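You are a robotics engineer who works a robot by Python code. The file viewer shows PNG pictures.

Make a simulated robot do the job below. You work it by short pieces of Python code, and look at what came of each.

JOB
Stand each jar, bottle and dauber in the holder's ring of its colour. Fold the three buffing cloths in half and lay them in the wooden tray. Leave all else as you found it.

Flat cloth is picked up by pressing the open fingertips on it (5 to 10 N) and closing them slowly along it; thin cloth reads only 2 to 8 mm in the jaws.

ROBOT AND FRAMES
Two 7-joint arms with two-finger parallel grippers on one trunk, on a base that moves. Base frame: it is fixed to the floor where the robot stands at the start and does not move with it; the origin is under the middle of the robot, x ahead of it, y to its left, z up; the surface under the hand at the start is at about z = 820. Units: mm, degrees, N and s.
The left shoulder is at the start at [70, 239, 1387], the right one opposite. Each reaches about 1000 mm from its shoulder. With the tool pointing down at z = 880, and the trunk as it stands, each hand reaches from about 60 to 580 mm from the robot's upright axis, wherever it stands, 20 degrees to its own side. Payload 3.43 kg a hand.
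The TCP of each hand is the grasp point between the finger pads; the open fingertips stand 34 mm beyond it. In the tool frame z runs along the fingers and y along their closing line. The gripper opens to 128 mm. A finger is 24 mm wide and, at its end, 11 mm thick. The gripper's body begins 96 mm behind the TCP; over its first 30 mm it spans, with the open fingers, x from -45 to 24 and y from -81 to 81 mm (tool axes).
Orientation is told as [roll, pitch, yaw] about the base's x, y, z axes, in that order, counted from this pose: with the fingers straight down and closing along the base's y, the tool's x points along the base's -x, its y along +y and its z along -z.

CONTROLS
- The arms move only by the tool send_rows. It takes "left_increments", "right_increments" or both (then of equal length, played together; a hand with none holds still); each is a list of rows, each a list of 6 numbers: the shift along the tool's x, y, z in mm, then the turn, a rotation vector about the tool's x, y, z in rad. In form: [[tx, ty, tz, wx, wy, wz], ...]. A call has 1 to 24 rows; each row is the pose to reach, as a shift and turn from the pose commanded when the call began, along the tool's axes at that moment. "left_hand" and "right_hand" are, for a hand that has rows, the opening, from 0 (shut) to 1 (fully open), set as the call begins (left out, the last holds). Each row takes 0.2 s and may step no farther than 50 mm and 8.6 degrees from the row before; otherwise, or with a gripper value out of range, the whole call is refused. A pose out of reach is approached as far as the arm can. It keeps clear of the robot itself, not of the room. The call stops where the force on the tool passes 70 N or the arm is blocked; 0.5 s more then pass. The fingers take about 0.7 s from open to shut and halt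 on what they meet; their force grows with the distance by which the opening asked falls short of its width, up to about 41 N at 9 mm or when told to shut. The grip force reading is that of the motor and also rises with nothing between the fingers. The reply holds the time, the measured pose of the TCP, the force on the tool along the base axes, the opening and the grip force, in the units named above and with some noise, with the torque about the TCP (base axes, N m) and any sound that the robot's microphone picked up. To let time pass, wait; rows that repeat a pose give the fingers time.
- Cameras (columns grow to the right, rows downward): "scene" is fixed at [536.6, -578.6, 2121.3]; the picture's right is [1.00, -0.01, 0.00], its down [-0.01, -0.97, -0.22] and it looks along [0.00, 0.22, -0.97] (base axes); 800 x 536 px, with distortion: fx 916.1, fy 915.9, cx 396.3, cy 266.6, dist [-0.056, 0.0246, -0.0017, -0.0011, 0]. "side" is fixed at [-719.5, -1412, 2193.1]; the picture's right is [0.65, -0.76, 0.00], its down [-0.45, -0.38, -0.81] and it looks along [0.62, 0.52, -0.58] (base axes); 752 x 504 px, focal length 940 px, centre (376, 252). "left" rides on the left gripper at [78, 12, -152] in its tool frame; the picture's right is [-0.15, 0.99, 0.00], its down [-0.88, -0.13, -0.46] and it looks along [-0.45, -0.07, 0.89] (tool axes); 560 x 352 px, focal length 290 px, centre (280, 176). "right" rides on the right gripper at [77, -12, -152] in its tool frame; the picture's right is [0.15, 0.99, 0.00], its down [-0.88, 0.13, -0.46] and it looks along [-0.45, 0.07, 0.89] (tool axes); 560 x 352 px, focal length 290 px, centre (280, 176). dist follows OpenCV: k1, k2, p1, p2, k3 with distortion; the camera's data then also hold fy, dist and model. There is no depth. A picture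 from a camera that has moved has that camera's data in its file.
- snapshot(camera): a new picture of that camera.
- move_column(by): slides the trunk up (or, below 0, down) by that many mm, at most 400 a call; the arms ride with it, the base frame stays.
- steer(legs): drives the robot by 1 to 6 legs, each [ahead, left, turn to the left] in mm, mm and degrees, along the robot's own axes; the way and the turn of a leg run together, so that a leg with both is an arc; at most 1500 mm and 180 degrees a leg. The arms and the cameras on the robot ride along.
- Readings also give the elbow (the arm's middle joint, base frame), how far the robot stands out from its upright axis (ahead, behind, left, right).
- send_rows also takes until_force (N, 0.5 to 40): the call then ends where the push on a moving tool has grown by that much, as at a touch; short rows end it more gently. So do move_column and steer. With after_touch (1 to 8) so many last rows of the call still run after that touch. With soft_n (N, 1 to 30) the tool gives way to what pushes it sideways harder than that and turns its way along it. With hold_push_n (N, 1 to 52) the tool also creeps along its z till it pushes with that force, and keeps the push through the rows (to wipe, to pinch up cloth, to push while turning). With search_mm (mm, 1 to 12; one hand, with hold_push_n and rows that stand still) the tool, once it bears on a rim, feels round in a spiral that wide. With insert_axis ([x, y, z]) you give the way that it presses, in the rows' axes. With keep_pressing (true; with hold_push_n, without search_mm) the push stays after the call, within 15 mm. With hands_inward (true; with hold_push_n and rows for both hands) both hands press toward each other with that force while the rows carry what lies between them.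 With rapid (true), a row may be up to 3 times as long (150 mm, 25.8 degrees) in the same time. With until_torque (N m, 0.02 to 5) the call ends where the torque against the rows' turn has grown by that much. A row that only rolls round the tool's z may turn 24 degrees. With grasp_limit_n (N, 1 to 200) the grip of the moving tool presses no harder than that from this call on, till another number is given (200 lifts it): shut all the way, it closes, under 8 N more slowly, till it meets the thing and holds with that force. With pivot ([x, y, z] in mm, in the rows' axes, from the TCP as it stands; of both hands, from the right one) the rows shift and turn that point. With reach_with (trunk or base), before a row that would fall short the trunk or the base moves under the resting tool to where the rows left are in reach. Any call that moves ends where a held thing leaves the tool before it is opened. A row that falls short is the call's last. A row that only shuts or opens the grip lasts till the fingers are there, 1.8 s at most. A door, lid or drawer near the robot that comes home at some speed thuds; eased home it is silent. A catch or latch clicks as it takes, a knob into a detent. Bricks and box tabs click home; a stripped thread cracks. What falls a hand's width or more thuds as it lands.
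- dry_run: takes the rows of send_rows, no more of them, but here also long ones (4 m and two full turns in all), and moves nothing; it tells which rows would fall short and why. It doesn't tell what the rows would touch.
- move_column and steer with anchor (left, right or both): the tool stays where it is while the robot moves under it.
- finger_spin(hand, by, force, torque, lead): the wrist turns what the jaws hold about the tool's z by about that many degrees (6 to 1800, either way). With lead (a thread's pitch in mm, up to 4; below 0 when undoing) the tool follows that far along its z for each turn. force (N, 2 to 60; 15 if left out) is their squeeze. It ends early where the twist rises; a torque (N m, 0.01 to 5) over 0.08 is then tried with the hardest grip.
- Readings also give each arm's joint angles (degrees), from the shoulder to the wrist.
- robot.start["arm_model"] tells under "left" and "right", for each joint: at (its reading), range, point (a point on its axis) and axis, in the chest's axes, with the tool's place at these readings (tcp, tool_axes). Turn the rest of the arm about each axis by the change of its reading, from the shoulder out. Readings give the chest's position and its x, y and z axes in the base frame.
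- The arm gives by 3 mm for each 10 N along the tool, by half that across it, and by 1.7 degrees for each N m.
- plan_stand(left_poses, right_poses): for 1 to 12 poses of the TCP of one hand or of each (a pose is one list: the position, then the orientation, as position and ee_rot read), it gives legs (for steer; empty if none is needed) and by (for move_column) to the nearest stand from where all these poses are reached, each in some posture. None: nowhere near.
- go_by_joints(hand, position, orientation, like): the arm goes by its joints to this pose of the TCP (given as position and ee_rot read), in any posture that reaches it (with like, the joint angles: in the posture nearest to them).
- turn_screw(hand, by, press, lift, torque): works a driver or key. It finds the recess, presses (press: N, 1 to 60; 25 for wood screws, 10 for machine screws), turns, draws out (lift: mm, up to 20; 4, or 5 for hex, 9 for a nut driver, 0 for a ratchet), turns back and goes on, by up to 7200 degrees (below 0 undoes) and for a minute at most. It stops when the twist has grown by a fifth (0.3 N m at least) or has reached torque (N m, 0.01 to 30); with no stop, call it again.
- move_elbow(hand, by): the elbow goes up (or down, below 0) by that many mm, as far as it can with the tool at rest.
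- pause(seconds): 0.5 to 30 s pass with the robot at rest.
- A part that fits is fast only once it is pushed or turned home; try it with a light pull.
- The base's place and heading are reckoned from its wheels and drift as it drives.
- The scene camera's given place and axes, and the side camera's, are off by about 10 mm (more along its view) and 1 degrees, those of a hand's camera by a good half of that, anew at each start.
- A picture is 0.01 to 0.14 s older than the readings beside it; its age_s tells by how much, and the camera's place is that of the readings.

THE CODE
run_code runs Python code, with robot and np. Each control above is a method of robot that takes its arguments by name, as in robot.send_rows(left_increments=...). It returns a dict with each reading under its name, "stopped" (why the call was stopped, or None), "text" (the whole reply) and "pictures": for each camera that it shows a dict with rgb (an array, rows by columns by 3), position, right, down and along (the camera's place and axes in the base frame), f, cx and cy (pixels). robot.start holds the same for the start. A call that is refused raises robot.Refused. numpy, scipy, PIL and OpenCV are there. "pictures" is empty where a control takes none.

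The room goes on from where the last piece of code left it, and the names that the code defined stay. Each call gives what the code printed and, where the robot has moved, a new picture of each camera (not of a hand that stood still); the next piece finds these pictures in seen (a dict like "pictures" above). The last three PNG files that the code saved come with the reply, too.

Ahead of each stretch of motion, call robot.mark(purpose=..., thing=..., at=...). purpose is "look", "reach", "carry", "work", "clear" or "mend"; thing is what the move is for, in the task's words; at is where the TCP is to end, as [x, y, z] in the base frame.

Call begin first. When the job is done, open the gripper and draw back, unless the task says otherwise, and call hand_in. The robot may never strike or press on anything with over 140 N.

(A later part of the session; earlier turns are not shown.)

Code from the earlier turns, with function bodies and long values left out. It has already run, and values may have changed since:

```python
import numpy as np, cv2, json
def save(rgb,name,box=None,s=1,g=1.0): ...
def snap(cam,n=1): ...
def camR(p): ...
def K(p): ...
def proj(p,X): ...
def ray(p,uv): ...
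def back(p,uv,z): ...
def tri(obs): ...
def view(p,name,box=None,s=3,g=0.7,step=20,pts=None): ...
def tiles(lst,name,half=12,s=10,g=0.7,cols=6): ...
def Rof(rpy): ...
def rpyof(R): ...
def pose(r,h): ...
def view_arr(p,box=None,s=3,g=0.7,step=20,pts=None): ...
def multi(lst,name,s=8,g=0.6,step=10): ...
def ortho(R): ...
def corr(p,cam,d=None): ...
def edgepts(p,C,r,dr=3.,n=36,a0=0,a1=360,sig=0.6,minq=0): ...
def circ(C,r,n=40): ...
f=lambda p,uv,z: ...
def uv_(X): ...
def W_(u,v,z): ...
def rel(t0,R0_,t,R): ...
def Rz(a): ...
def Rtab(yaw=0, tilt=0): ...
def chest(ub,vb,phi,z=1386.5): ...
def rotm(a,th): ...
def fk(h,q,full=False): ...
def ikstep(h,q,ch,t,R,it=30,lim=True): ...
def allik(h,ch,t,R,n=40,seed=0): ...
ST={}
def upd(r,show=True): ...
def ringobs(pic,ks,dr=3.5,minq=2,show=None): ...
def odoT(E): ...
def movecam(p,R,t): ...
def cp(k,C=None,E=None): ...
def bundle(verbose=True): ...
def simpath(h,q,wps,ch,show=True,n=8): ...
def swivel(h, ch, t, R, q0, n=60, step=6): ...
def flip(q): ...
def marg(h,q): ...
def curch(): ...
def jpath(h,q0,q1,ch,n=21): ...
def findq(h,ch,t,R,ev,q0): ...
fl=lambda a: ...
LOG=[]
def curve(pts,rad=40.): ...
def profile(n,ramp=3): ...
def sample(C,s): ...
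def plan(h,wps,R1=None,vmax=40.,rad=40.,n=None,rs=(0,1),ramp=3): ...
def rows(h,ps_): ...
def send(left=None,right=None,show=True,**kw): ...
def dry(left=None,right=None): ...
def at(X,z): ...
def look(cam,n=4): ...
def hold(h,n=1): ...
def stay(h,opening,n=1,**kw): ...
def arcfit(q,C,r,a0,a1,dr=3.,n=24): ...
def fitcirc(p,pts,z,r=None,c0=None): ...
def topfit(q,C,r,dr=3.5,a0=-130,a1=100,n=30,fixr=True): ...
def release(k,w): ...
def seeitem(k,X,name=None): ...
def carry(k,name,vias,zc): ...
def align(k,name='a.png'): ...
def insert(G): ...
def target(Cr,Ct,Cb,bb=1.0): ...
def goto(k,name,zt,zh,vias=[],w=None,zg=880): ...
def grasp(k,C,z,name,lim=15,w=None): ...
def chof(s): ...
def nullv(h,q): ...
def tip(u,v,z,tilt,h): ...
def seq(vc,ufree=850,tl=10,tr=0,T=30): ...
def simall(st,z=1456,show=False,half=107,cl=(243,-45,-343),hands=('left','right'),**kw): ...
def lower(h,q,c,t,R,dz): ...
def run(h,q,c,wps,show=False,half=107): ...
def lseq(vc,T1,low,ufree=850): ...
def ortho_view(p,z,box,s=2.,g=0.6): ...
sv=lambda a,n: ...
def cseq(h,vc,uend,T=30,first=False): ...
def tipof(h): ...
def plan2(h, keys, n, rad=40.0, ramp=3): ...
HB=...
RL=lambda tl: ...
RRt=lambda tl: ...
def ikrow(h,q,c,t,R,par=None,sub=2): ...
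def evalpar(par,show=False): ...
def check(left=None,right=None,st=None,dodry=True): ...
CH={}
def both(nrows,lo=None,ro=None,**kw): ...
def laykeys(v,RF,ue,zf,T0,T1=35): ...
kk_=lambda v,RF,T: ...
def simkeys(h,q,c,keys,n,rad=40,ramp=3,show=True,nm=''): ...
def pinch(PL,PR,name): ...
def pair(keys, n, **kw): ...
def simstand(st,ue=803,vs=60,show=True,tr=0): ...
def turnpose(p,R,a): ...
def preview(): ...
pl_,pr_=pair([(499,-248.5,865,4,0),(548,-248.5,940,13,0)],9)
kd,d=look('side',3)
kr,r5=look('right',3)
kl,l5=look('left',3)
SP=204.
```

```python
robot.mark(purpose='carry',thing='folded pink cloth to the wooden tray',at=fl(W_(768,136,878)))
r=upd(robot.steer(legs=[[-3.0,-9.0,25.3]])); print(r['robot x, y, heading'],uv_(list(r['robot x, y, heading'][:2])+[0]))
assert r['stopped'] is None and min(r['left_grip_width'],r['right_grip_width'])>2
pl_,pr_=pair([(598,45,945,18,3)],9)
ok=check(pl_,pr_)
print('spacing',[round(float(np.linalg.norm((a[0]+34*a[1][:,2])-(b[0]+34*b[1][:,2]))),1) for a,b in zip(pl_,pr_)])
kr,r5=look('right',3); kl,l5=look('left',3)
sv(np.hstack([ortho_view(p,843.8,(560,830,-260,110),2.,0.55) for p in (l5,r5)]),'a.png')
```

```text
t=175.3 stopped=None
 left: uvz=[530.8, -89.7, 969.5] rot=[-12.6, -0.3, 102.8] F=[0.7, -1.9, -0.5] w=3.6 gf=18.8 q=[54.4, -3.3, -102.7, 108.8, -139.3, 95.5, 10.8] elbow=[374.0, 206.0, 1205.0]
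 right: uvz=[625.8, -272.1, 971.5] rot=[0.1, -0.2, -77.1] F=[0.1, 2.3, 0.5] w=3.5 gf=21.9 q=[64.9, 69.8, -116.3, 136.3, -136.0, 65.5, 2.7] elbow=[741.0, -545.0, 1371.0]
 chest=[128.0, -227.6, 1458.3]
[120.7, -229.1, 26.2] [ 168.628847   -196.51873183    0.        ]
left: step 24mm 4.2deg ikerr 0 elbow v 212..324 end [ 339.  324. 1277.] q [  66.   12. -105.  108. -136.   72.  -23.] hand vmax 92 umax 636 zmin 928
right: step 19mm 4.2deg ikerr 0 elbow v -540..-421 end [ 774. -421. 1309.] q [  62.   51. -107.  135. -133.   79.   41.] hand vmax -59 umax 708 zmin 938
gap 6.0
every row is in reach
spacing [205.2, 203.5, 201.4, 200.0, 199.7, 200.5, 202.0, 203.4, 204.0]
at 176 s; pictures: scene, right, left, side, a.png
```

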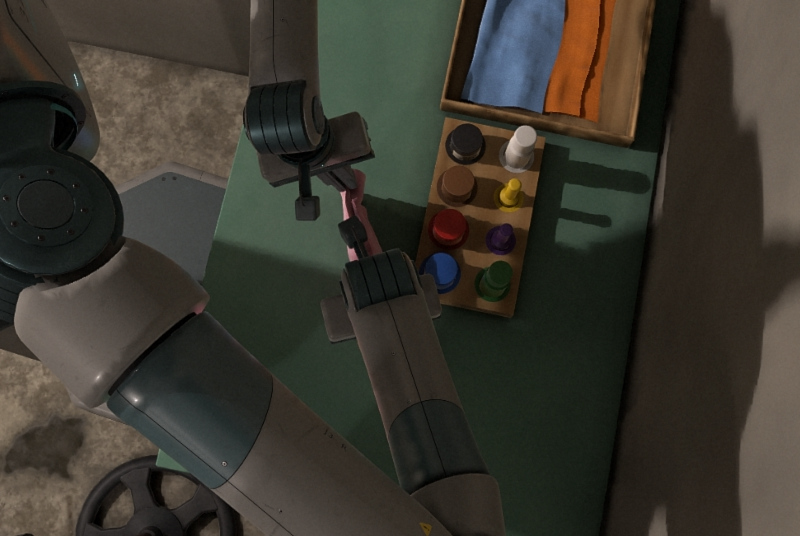

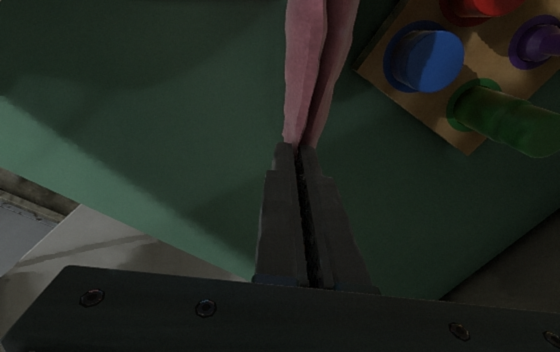

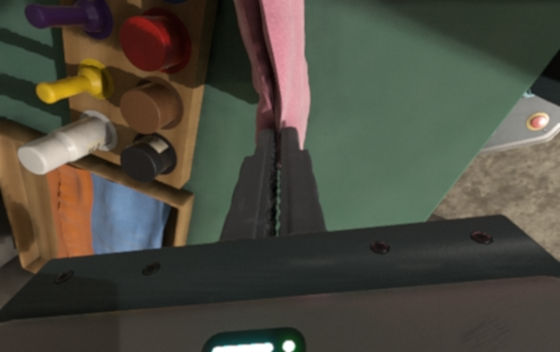

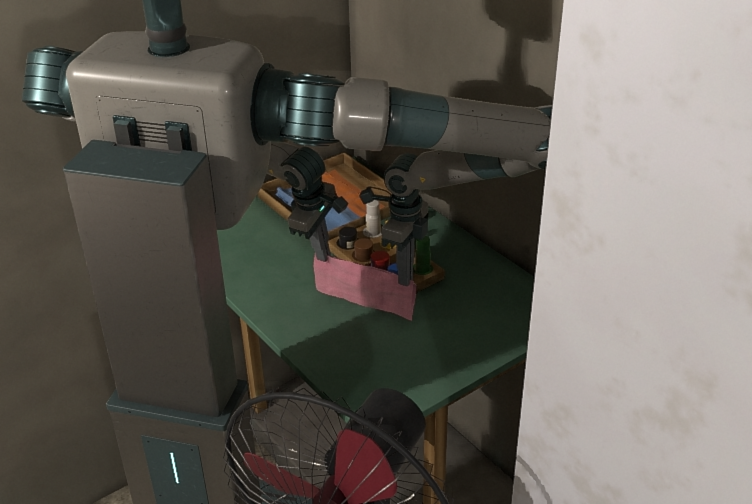

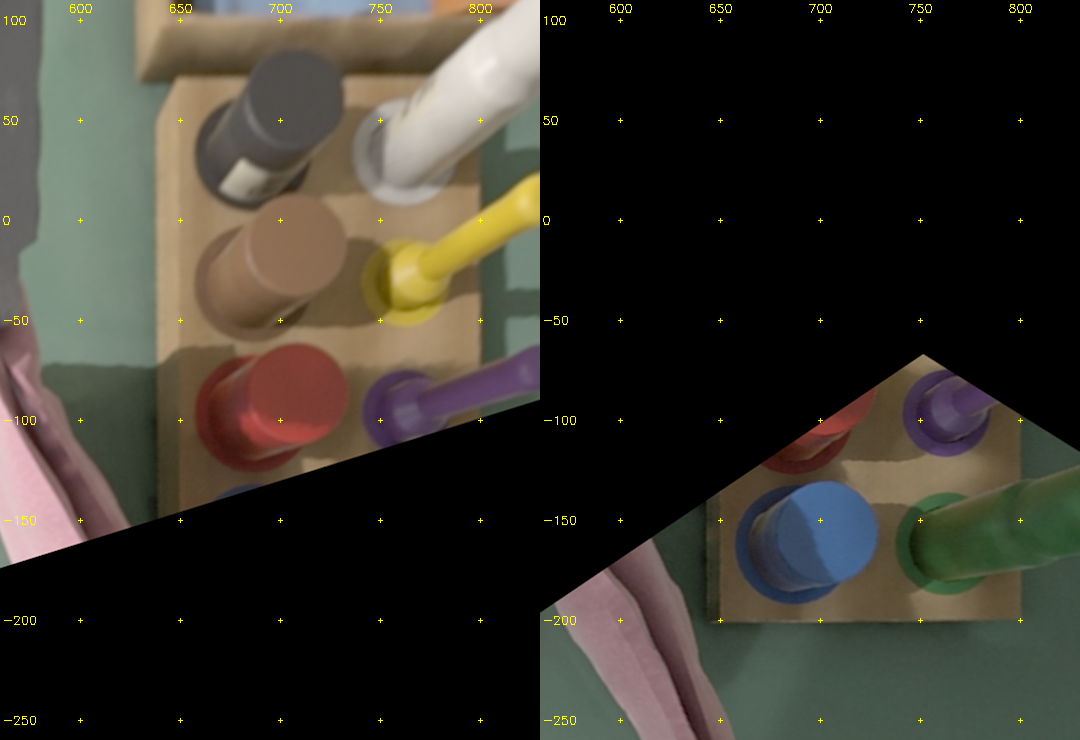

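```python
def keepsp(pl_,pr_,sp):
    out=[]
    for a,b in zip(pl_,pr_):
        ta=a[0]+34*a[1][:,2]; tb=b[0]+34*b[1][:,2]; d=tb-ta; out.append((b[0]+d/np.linalg.norm(d)*(sp-np.linalg.norm(d)),b[1]))
    return out
pl_,pr_=pair([(596,45,945,18,3)],9); pr_=keepsp(pl_,pr_,204.)
assert check(pl_,pr_) and CH['left']['ev']<330
r=send(pl_,pr_)
r=upd(robot.move_elbow(hand='left',by=-215.0))
pl_,pr_=pair([(604,275,968,30,18),(688,337,975,36,26),(886,340,960,46,38)],19,rad=60)
check(pl_,pr_)
```

```text
left: step 24mm 4.2deg ikerr 0 elbow v 212..325 end [ 338.  325. 1277.] q [  66.   12. -105.  109. -136.   72.  -23.] hand vmax 92 umax 634 zmin 928
right: step 20mm 4.2deg ikerr 0 elbow v -538..-420 end [ 774. -420. 1308.] q [  62.   51. -107.  135. -134.   80.   41.] hand vmax -59 umax 707 zmin 938
gap 6.0
every row is in reach
t=178.6 stopped=None chest z=1458.5 {"left joints allow a turn about the tool's z of": [190.0, -240.0], "right joints allow a turn about the tool's z of": [170.0, -230.0]}
  left: uvz=[585.9, 44.2, 977.3] err=[0.4, -0.8, -0.0] rot=[-17.8, 0.1, 77.4] F=[0.0, -2.1, -0.7] M=[0.17, 0.01, 0.05] w=3.6 gf=19.0
     q=[66.1, 11.9, -105.0, 108.5, -135.8, 72.4, -22.4] elbow=[336.0, 323.0, 1279.0]
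  right: uvz=[592.0, -159.1, 978.8] err=[-0.2, -0.1, -0.2] rot=[3.0, 0.2, -102.7] F=[0.2, 1.0, 0.4] M=[0.04, 0.01, 0.03] w=3.5 gf=21.6
     q=[61.1, 51.3, -106.8, 135.6, -134.3, 79.6, 41.2] elbow=[769.0, -423.0, 1310.0]
t=180.7 stopped=None
 left: uvz=[585.3, 43.8, 977.8] rot=[-18.2, 0.0, 76.9] F=[-0.3, -1.6, -0.5] w=3.6 gf=18.3 q=[25.2, 5.2, -56.1, 108.7, -161.6, 100.0, -66.5] elbow=[220.0, 169.0, 1079.0]
 right: uvz=[592.0, -159.3, 978.9] rot=[2.9, 0.2, -102.8] F=[0.4, 0.7, 0.5] w=3.5 gf=21.4 q=[61.1, 51.3, -106.7, 135.4, -134.1, 79.4, 41.2] elbow=[769.0, -423.0, 1310.0]
 chest=[126.9, -228.1, 1458.9]
left: step 32mm 1.9deg ikerr 0 elbow v 188..330 end [ 381.  238. 1234.] q [  56.   -1.  -47.   32. -124.   36. -115.] hand vmax 387 umax 914 zmin 931
right: step 32mm 2.5deg ikerr 0 elbow v -415..-153 end [ 748. -166. 1322.] q [  72.   18. -107.   75. -140.   77.   25.] hand vmax 236 umax 916 zmin 935
gap 4.0
every row is in reach
at 181 s; pictures: scene, right, left, side
```

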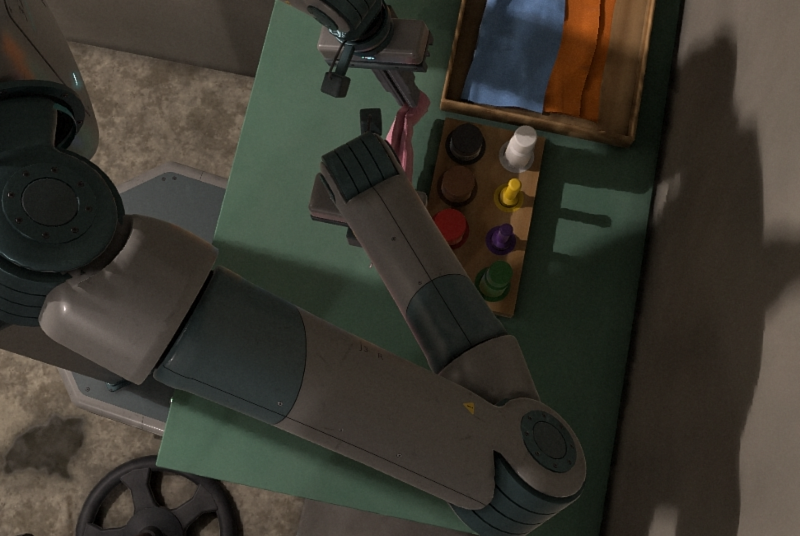

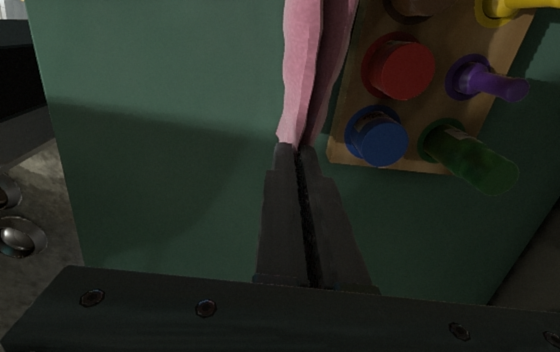

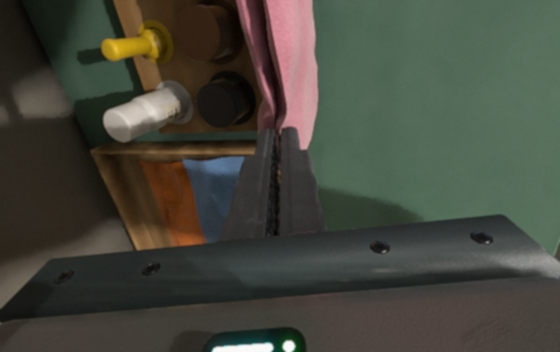

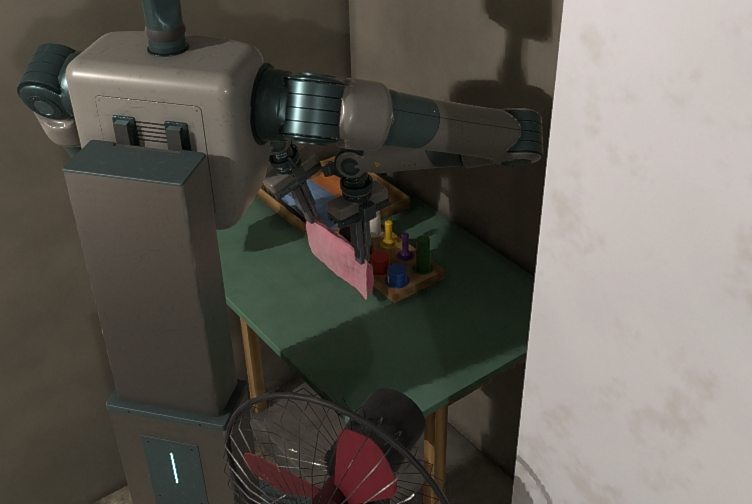

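```python
print(len(pl_),len(pr_))
print(check(pl_,pr_))
print({h:{k:CH[h][k] for k in ('ev','step','err')} for h in ('left','right')})
```

```text
19 19
left: step 32mm 1.9deg ikerr 0 elbow v 188..330 end [ 381.  238. 1234.] q [  56.   -1.  -47.   32. -124.   36. -115.] hand vmax 387 umax 914 zmin 931
right: step 32mm 2.5deg ikerr 0 elbow v -415..-153 end [ 748. -166. 1322.] q [  72.   18. -107.   75. -140.   77.   25.] hand vmax 236 umax 916 zmin 935
gap 4.0
every row is in reach
True
{'left': {'ev': np.float64(329.6361532791084), 'step': np.float64(32.32918002724563), 'err': np.float64(0.1891984023572127)}, 'right': {'ev': np.float64(-153.37437418946016), 'step': np.float64(32.30795182044988), 'err': np.float64(0.13629942921247648)}}
at 181 s; pictures: scene, side
```

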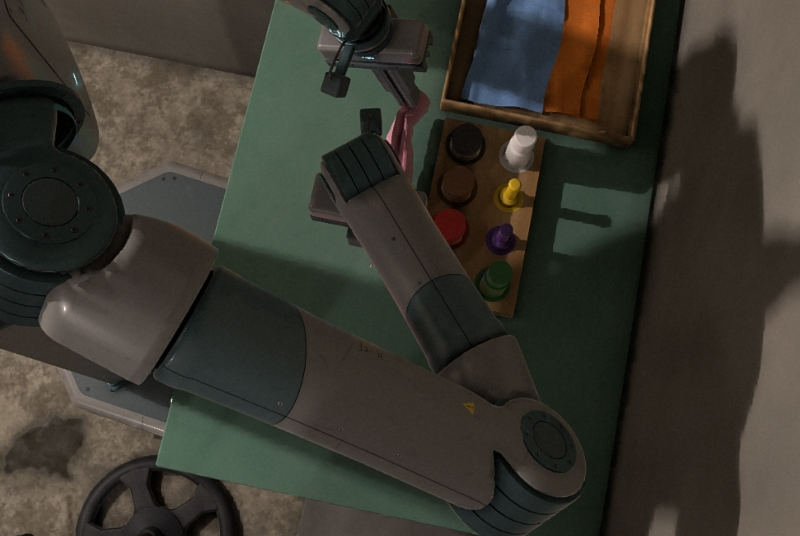

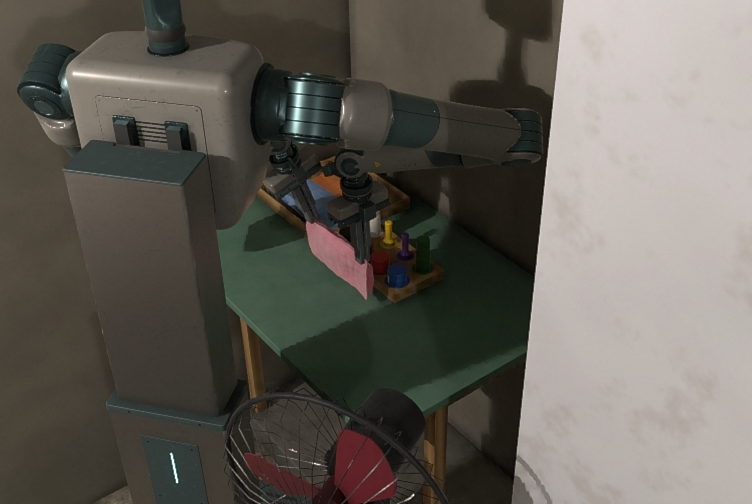

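```python
print(HB.shape, HB.min(0), HB.max(0))
for i,((tl,Rl),(tr,Rr)) in enumerate(zip(pl_,pr_)):
    a=tl+HB@Rl.T; b=tr+HB@Rr.T
    D=np.linalg.norm(a[:,None]-b[None],axis=2); k=np.unravel_index(D.argmin(),D.shape)
    print(i,uv_(tl).round(0),uv_(tr).round(0),D.min().round(0),HB[k[0]].round(0),HB[k[1]].round(0))
tl,Rl=pose(ST,'left'); tr,Rr=pose(ST,'right')
a=tl+HB@Rl.T; b=tr+HB@Rr.T
D=np.linalg.norm(a[:,None]-b[None],axis=2); k=np.unravel_index(D.argmin(),D.shape); print('now',D.min(),HB[k[0]],HB[k[1]])
```

```text
(17, 3) [ -47.  -81. -236.] [100.  81.  34.]
0 [585.  50. 978.] [ 592. -153.  980.] 6.0 [ 100.  -28. -168.] [ 100.  -28. -168.]
1 [585.  67. 980.] [ 592. -136.  981.] 6.0 [ 100.  -28. -168.] [ 100.  -28. -168.]
2 [586.  95. 982.] [ 592. -108.  984.] 7.0 [ 100.  -28. -168.] [ 100.  -28. -168.]
3 [586. 128. 985.] [592. -76. 987.] 9.0 [ 100.  -28. -168.] [ 100.  -28. -168.]
4 [586. 160. 988.] [592. -44. 990.] 10.0 [ 100.  -28. -168.] [ 100.  -28. -168.]
5 [586. 192. 990.] [591. -11. 993.] 12.0 [ 100.  -28. -168.] [ 100.  -28. -168.]
6 [587. 224. 993.] [592.  21. 996.] 11.0 [ 100.  -28. -168.] [ 100.   -5. -168.]
7 [592. 256. 996.] [597.  52. 999.] 9.0 [ 100.  -28. -168.] [ 100.   -5. -168.]
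8 [606. 284. 998.] [ 611.   80. 1001.] 8.0 [ 100.  -28. -168.] [ 100.   -5. -168.]
9 [ 628.  307. 1000.] [ 632.  103. 1003.] 6.0 [ 100.  -28. -168.] [ 100.   -5. -168.]
10 [ 655.  323. 1001.] [ 659.  119. 1004.] 5.0 [ 100.  -28. -168.] [ 100.   -5. -168.]
11 [ 685.  333. 1000.] [ 688.  129. 1003.] 4.0 [ 100.  -28. -168.] [ 100.   -5. -168.]
12 [716. 337. 998.] [ 719.  134. 1001.] 4.0 [ 100.  -28. -168.] [ 100.   -5. -168.]
13 [748. 338. 995.] [751. 134. 998.] 5.0 [ 100.  -28. -168.] [ 100.   -5. -168.]
14 [779. 339. 992.] [782. 135. 995.] 5.0 [ 100.  -28. -168.] [ 100.   -5. -168.]
15 [811. 339. 989.] [813. 135. 992.] 6.0 [ 100.  -28. -168.] [ 100.   -5. -168.]
16 [838. 340. 986.] [840. 136. 989.] 7.0 [ 100.  -28. -168.] [ 100.   -5. -168.]
17 [855. 340. 984.] [857. 136. 987.] 7.0 [ 100.  -28. -168.] [ 100.   -5. -168.]
18 [862. 340. 984.] [863. 136. 987.] 7.0 [ 100.  -28. -168.] [ 100.   -5. -168.]
now 5.2902555171915555 [ 100.  -28. -168.] [ 100.  -28. -168.]
at 181 s; pictures: none, as the robot has not moved
```

```python
for j,(b,l,r,a_) in enumerate(LOG):
    if l is None or r is None: continue
    g=[]
    for (tl,Rl),(tr,Rr) in zip(l,r):
        a=tl+HB@Rl.T; bb=tr+HB@Rr.T
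        cl=tl+Rl@np.array([78,12,-152.]); cr=tr+Rr@np.array([77,-12,-152.])
        g.append((np.linalg.norm(a[:,None]-bb[None],axis=2).min(),np.linalg.norm(cl-cr)))
    g=np.array(g)
    print(j,b['t'],len(l),'gap',g[:,0].min().round(0),'camdist',g[:,1].min().round(0),uv_(l[-1][0]).round(0),uv_(r[-1][0]).round(0),a_['left_force'],a_['right_force'])
print([round(float(np.linalg.norm(tl+Rl@np.array([78,12,-152.])-tr-Rr@np.array([77,-12,-152.])))) for (tl,Rl),(tr,Rr) in zip(pl_,pr_)])
print(HB)
```

```text
32 102.9 19 gap 11.0 camdist 57.0 [496. 342. 874.] [492. 130. 874.] [0.4, 0.5, 0.0] [0.7, 0.3, 0.4]
33 107.6 8 gap 12.0 camdist 57.0 [494. 342. 862.] [490. 130. 862.] [0.2, 0.0, 6.6] [1.3, -1.1, 6.6]
34 113.7 12 gap 10.0 camdist 55.0 [ 545.  341. 1020.] [ 547.  131. 1022.] [-0.7, -1.2, -0.1] [-0.6, 0.2, 0.2]
35 116.7 15 gap 11.0 camdist 56.0 [863. 341. 997.] [865. 131. 999.] [-0.6, -0.3, -0.3] [-1.6, -2.0, 0.0]
36 122.6 14 gap 10.0 camdist 55.0 [732. 341. 869.] [732. 131. 869.] [-0.7, -0.6, -0.5] [-1.4, -1.8, 0.2]
37 128.1 7 gap 10.0 camdist 55.0 [660. 339. 945.] [661. 129. 946.] [-0.6, -0.4, 0.1] [-1.0, -1.4, 0.1]
38 130.0 13 gap 9.0 camdist 55.0 [496.  48. 879.] [ 493. -162.  879.] [1.0, -0.1, -0.2] [0.4, 0.2, 0.6]
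39 133.6 8 gap 11.0 camdist 55.0 [494.  50. 862.] [ 490. -160.  862.] [-0.3, -1.0, 6.7] [0.3, 0.2, 6.9]
40 140.2 12 gap 9.0 camdist 54.0 [574. 100. 987.] [ 581. -109.  989.] [-0.5, -1.6, -0.9] [0.6, 1.0, -0.1]
41 144.9 16 gap 9.0 camdist 55.0 [794. 340. 984.] [793. 131. 985.] [-1.0, -0.1, -0.4] [-2.1, -2.0, 0.3]
42 149.7 13 gap 8.0 camdist 53.0 [672. 340. 870.] [670. 131. 870.] [0.0, -0.5, 0.7] [-1.2, -1.6, 0.5]
43 154.5 7 gap 9.0 camdist 54.0 [599. 334. 940.] [598. 125. 940.] [-0.1, 0.1, -0.1] [-0.4, -1.0, 0.6]
44 156.9 17 gap 6.0 camdist 50.0 [ 494. -120.  888.] [ 572. -316.  888.] [0.2, -0.2, 0.7] [0.4, 0.3, 0.1]
45 163.5 8 gap 10.0 camdist 55.0 [ 497. -246.  862.] [ 492. -456.  862.] [-0.1, 0.9, 6.4] [0.6, -1.0, 8.0]
46 170.2 9 gap 6.0 camdist 51.0 [ 540. -248.  973.] [ 546. -454.  974.] [-0.5, -2.6, -0.1] [0.7, 2.4, 0.0]
47 175.3 9 gap 6.0 camdist 62.0 [585.  45. 977.] [ 592. -159.  979.] [0.0, -2.1, -0.7] [0.2, 1.0, 0.4]
[68, 67, 67, 65, 64, 63, 62, 62, 61, 60, 59, 58, 57, 57, 56, 56, 55, 55, 55]
[[  24.   81.  -96.]
 [ -24.   81.  -96.]
 [  24.  -81.  -96.]
 [ -24.  -81.  -96.]
 [ -47.   25. -110.]
 [ -47.  -25. -110.]
 [ 100.   28. -168.]
 [ 100.   -5. -168.]
 [ 100.  -28. -168.]
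 [  45.    0. -236.]
 [ -45.    0. -236.]
 [   0.   45. -236.]
 [   0.  -45. -236.]
 [  12.   40.   34.]
 [ -12.   40.   34.]
 [  12.  -40.   34.]
 [ -12.  -40.   34.]]
at 181 s; pictures: none, as the robot has not moved
```

```python
robot.mark(purpose='carry',thing='folded pink cloth to the wooden tray',at=[float(x) for x in pl_[-1][0]])
r=send(pl_,pr_)
```

```text
t=185.3 stopped=None chest z=1458.5 {"left joints allow a turn about the tool's z of": [60.0, -310.0], "right joints allow a turn about the tool's z of": [170.0, -210.0]}
  left: uvz=[861.1, 342.3, 980.8] err=[-0.4, 2.3, -2.8] rot=[-45.8, 0.0, 77.3] F=[-1.3, -2.4, -0.3] M=[0.05, -0.07, -0.01] w=3.6 gf=18.7
     q=[55.3, -0.5, -49.4, 33.7, -124.6, 35.7, -112.6] elbow=[373.0, 243.0, 1233.0]
  right: uvz=[863.0, 137.0, 987.1] err=[-0.1, 1.0, 0.3] rot=[37.9, 0.0, -102.7] F=[-1.2, -0.3, 0.4] M=[0.44, -0.17, 0.3] w=3.5 gf=21.7
     q=[72.8, 18.3, -107.2, 76.6, -140.1, 77.4, 25.4] elbow=[748.0, -169.0, 1326.0]
at 185 s; pictures: scene, right, left, side
```

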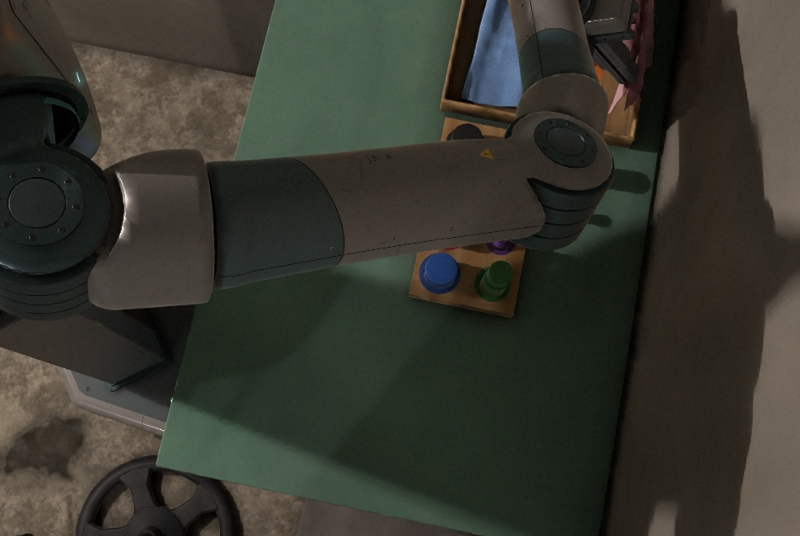

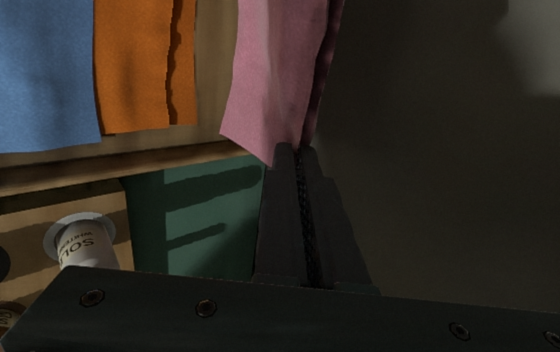

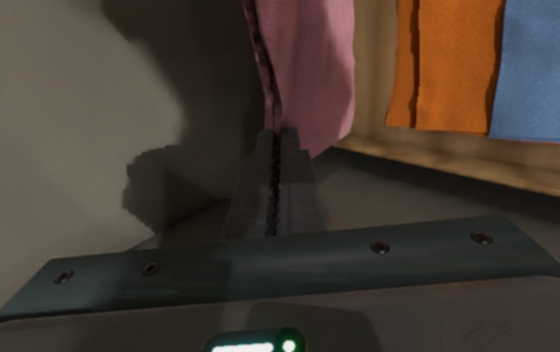

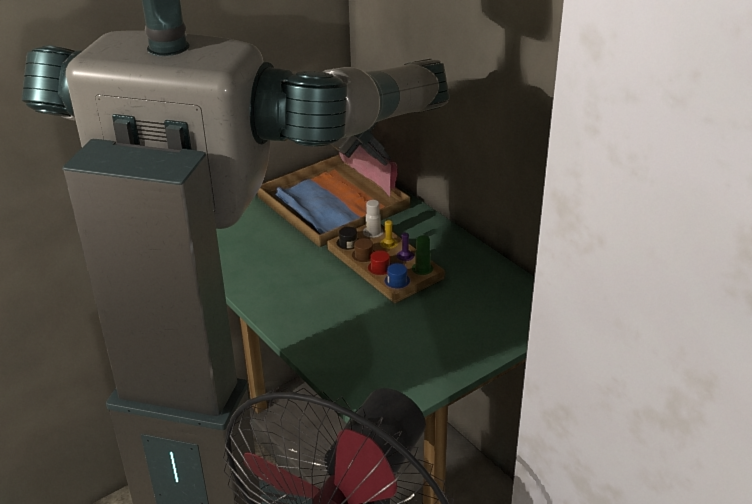

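```python
kl,L=look('left'); kr,Rr_=look('right'); ks,Sd=look('side')
def line(a,b,n=40): return [W_(*(np.array(a)+(np.array(b)-np.array(a))*t)) for t in np.linspace(0,1,n)]
tray=np.array(line((646,98,825),(917,98,825))+line((917,98,825),(917,383,825))+line((917,383,825),(646,383,825)))
view(L,'a.png',s=2,g=0.55,step=40,pts=proj(L,tray)); view(Rr_,'b.png',s=2,g=0.55,step=40,pts=proj(Rr_,tray)); view(Sd,'c.png',box=(250,110,450,270),s=5,g=0.6,pts=proj(Sd,tray))
```

```text
at 186 s; pictures: a.png, b.png, c.png
```

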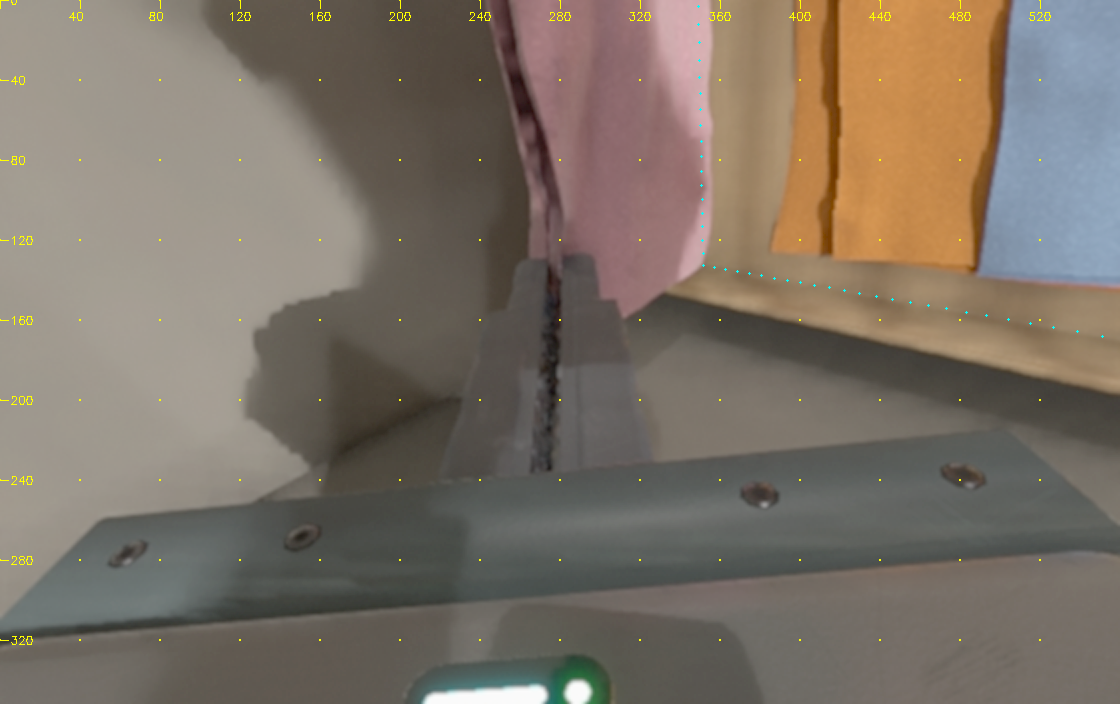

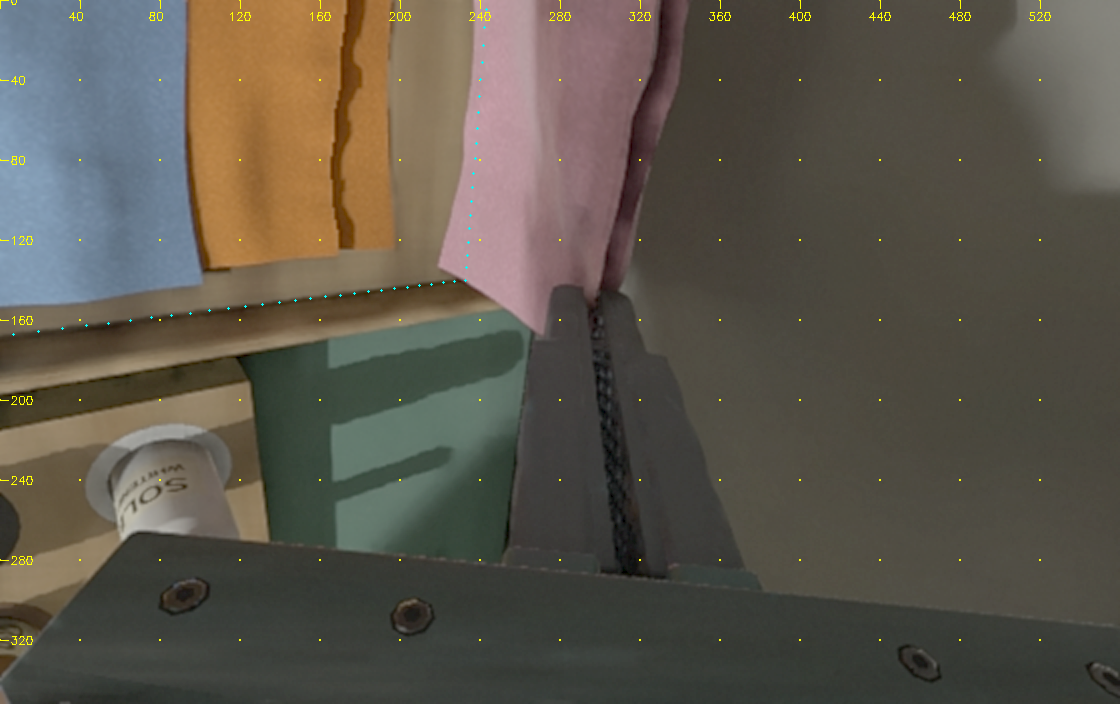

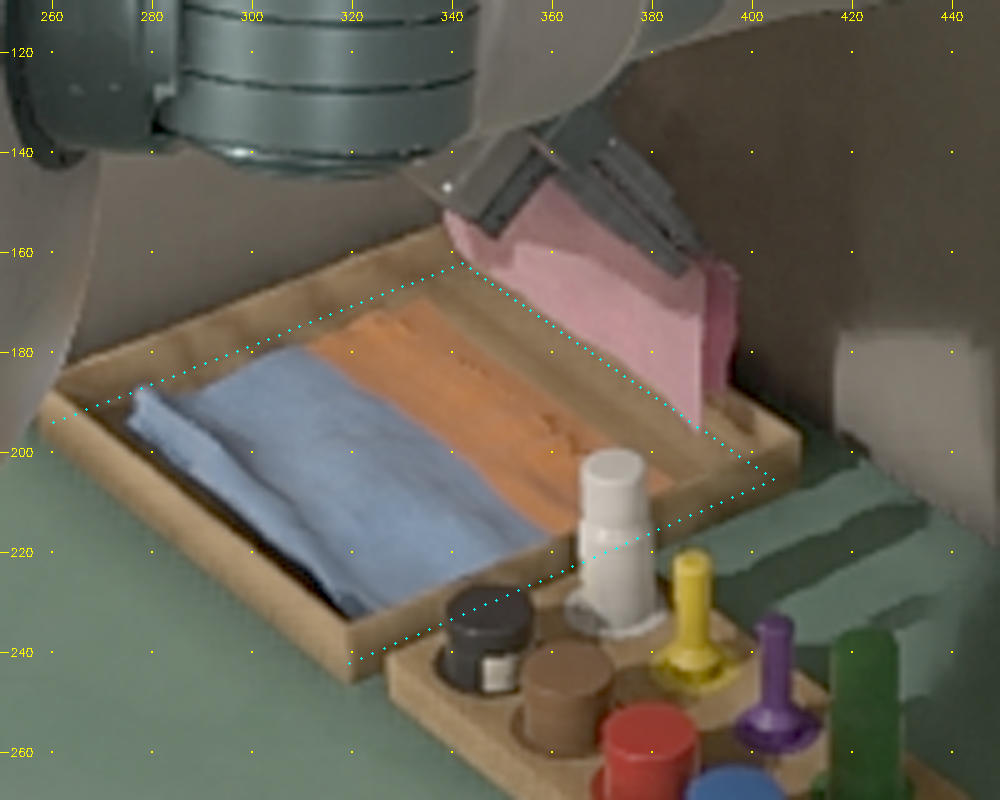

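```python
ksc,Sc=look('scene')
view(Sc,'a.png',box=(560,0,700,160),s=6,g=0.6,step=20)
view(Sd,'c.png',box=(360,140,420,215),s=12,g=0.6,step=10)
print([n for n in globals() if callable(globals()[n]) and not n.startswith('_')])
```

```text
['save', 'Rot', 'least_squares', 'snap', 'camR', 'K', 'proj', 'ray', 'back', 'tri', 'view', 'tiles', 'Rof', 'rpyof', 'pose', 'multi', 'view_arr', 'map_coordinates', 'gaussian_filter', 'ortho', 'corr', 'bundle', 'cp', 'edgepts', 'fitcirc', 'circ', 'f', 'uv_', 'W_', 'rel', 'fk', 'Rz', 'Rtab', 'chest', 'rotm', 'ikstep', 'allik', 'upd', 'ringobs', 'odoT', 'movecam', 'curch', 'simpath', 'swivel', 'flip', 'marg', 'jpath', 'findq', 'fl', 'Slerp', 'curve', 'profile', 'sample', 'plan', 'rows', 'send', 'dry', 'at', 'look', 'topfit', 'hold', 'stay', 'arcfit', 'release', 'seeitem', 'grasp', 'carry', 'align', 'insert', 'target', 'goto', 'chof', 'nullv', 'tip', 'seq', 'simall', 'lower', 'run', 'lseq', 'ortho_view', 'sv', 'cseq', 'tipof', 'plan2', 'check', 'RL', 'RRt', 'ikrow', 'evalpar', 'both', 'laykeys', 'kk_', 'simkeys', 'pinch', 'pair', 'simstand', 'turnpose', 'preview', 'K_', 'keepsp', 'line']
at 186 s; pictures: a.png, c.png
```

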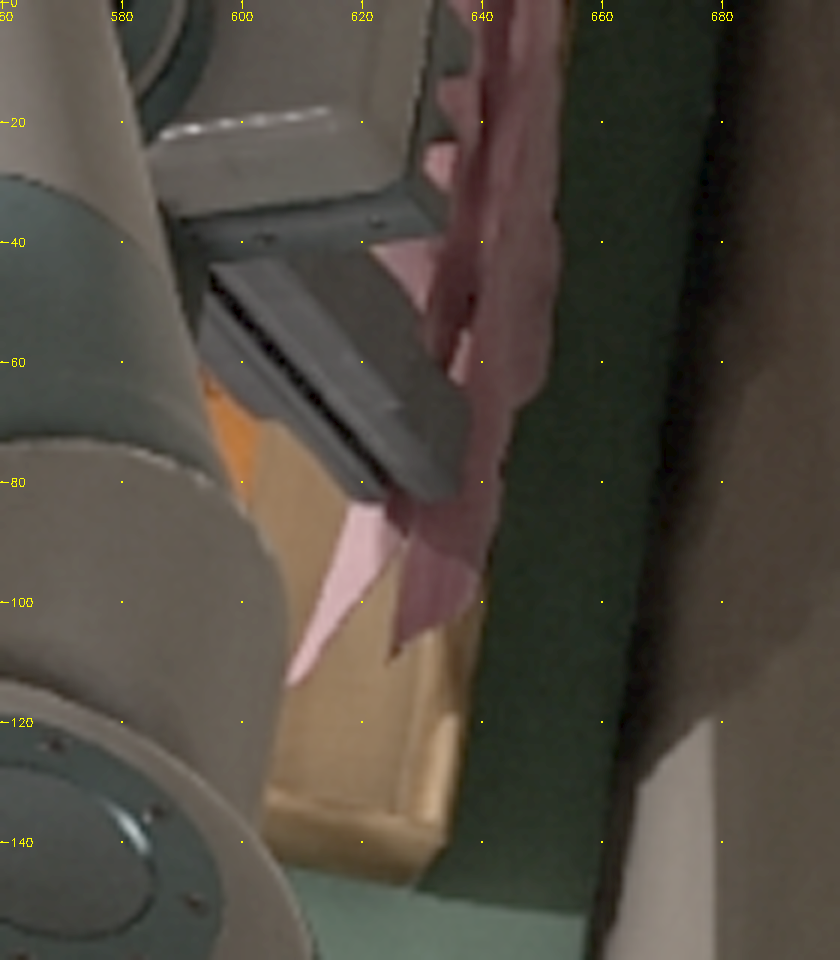

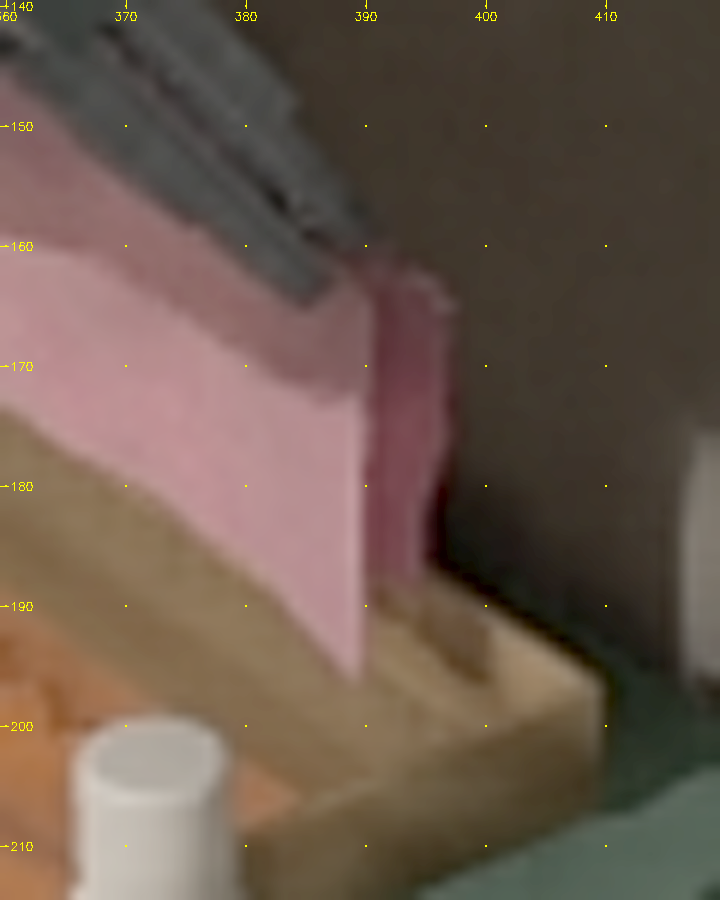

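```python
def T3(obs):
    r_=tri(obs); return r_
try:
    print(uv_(np.array(tri([(Rr_,(219,132)),(Sd,(389.5,196.5)),(Sc,(607.5,114))])[0])))
except Exception as e: print('e',e)
```

```text
[884.01737245 119.66712722 854.3184659 ]
at 186 s; pictures: none, as the robot has not moved
```

```python
X,e=tri([(Rr_,(219,132)),(Sd,(389.5,196.5)),(Sc,(607.5,114))]); print(uv_(X).round(1),e)
X,e=tri([(Sd,(389.5,196.5)),(Sc,(607.5,114))]); print(uv_(X).round(1),e)
X,e=tri([(Sd,(394.5,188.5)),(Sc,(624.5,110))]); print(uv_(X).round(1),e)
X,e=tri([(Sd,(397.5,165)),(Sc,(639,98))]); print(uv_(X).round(1),e)
for h in('left','right'): print(h,uv_(tipof(h)[0]).round(1))
# lower edge of near layer from left cam at z=855
for px in [(352,132),(356,100),(355,60),(357,20)]:
    print(px,uv_(back(L,px,855)).round(0))
for px in [(219,132),(232,80),(236,30)]:
    print(px,uv_(back(Rr_,px,855)).round(0))
```

```text
[884.  119.7 854.3] [array([0.1, 0.8]), array([-0.2,  0.3]), array([ 0.6, -0.5])]
[882.9 117.5 857. ] [array([-0., -0.]), array([0., 0.])]
[903.8 122.8 870.8] [array([0., 0.]), array([-0., -0.])]
[905.2 110.3 947.6] [array([0.3, 0.1]), array([-0.4, -0.6])]
left [885.5 342.4 957.1]
right [883.8 137.  960.3]
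(352, 132) [[895. 369. 855.]]
(356, 100) [[891. 338. 855.]]
(355, 60) [[891. 303. 855.]]
(357, 20) [[889. 273. 855.]]
(219, 132) [[883. 121. 855.]]
(232, 80) [[894. 169. 855.]]
(236, 30) [[894. 209. 855.]]
at 186 s; pictures: none, as the robot has not moved
```

```python
pl_,pr_=pair([(879,338,926,45,38),(803,338,858,40,36),(788,338,851,38,35)],12,rad=20,ramp=2)
ok=check(pl_,pr_)
for (tl,Rl),(tr,Rr2) in zip(pl_,pr_): print(uv_(tl+34*Rl[:,2]).round(0),uv_(tr+34*Rr2[:,2]).round(0), round(float(np.linalg.norm(tl+Rl@np.array([78,12,-152.])-tr-Rr2@np.array([77,-12,-152.])))))
```

```text
left: step 14mm 1.4deg ikerr 0 elbow v 234..257 end [ 311.  257. 1171.] q [  46.    7.  -52.   44. -130.   39. -107.] hand vmax 389 umax 913 zmin 826
right: step 15mm 0.7deg ikerr 0 elbow v -164..-142 end [ 705. -142. 1254.] q [  63.   11. -110.   73. -144.   76.   34.] hand vmax 236 umax 915 zmin 828
gap 4.0
every row is in reach
[885. 342. 953.] [883. 137. 956.] 57
[882. 340. 942.] [881. 136. 944.] 56
[877. 339. 928.] [876. 135. 930.] 55
[868. 338. 916.] [867. 134. 918.] 54
[857. 338. 907.] [857. 134. 908.] 53
[846. 338. 897.] [845. 134. 898.] 52
[835. 338. 887.] [834. 134. 888.] 52
[825. 338. 877.] [823. 134. 878.] 51
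[814. 338. 868.] [812. 134. 868.] 51
[802. 338. 859.] [800. 134. 859.] 50
[792. 338. 853.] [790. 134. 853.] 50
[788. 338. 851.] [786. 134. 851.] 50
at 186 s; pictures: scene, side
```

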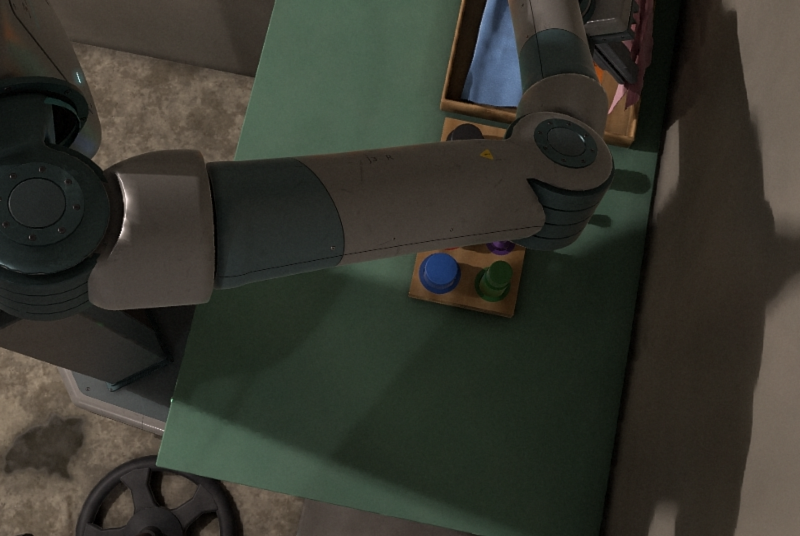

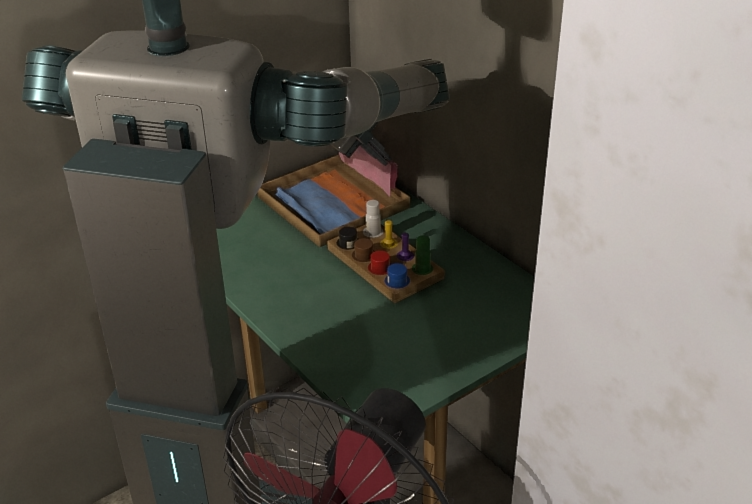

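```python
pl_,pr_=pair([(879,338,926,45,38),(803,338,858,41,35),(788,338,851,40,33)],12,rad=20,ramp=2)
ok=check(pl_,pr_)
if ok:
    robot.mark(purpose='carry',thing='folded pink cloth into the wooden tray',at=[float(x) for x in pl_[-1][0]])
    r=send(pl_,pr_)
    kl,L=look('left'); kr,Rr_=look('right'); ks,Sd=look('side')
    view(L,'a.png',s=2,g=0.55,step=40); view(Rr_,'b.png',s=2,g=0.55,step=40); view(Sd,'c.png',box=(250,110,450,270),s=5,g=0.6)
```

```text
left: step 14mm 0.7deg ikerr 0 elbow v 234..258 end [ 304.  258. 1165.] q [  45.    7.  -52.   45. -130.   37. -108.] hand vmax 389 umax 913 zmin 825
right: step 15mm 1.5deg ikerr 0 elbow v -164..-146 end [ 708. -146. 1254.] q [  63.   12. -109.   73. -143.   75.   32.] hand vmax 236 umax 915 zmin 829
gap 8.0
every row is in reach
t=189.3 stopped=None chest z=1458.3 {"left joints allow a turn about the tool's z of": [80.0, -310.0], "right joints allow a turn about the tool's z of": [160.0, -220.0]}
  left: uvz=[765.2, 337.5, 879.3] err=[-0.9, -0.5, 2.3] rot=[-40.3, 0.1, 77.0] F=[-0.8, -2.3, 0.1] M=[0.09, -0.02, 0.01] w=3.6 gf=19.1
     q=[44.2, 7.5, -51.2, 46.0, -130.4, 37.1, -107.4] elbow=[296.0, 256.0, 1166.0]
  right: uvz=[768.1, 132.9, 879.5] err=[0.6, -1.1, -0.0] rot=[33.1, -0.3, -102.8] F=[-0.9, -0.6, 0.5] M=[0.45, -0.13, 0.22] w=3.5 gf=21.1
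     q=[62.7, 12.6, -108.3, 73.3, -143.7, 75.9, 32.0] elbow=[704.0, -150.0, 1255.0]
at 189 s; pictures: scene, right, left, side, a.png, b.png, c.png
```

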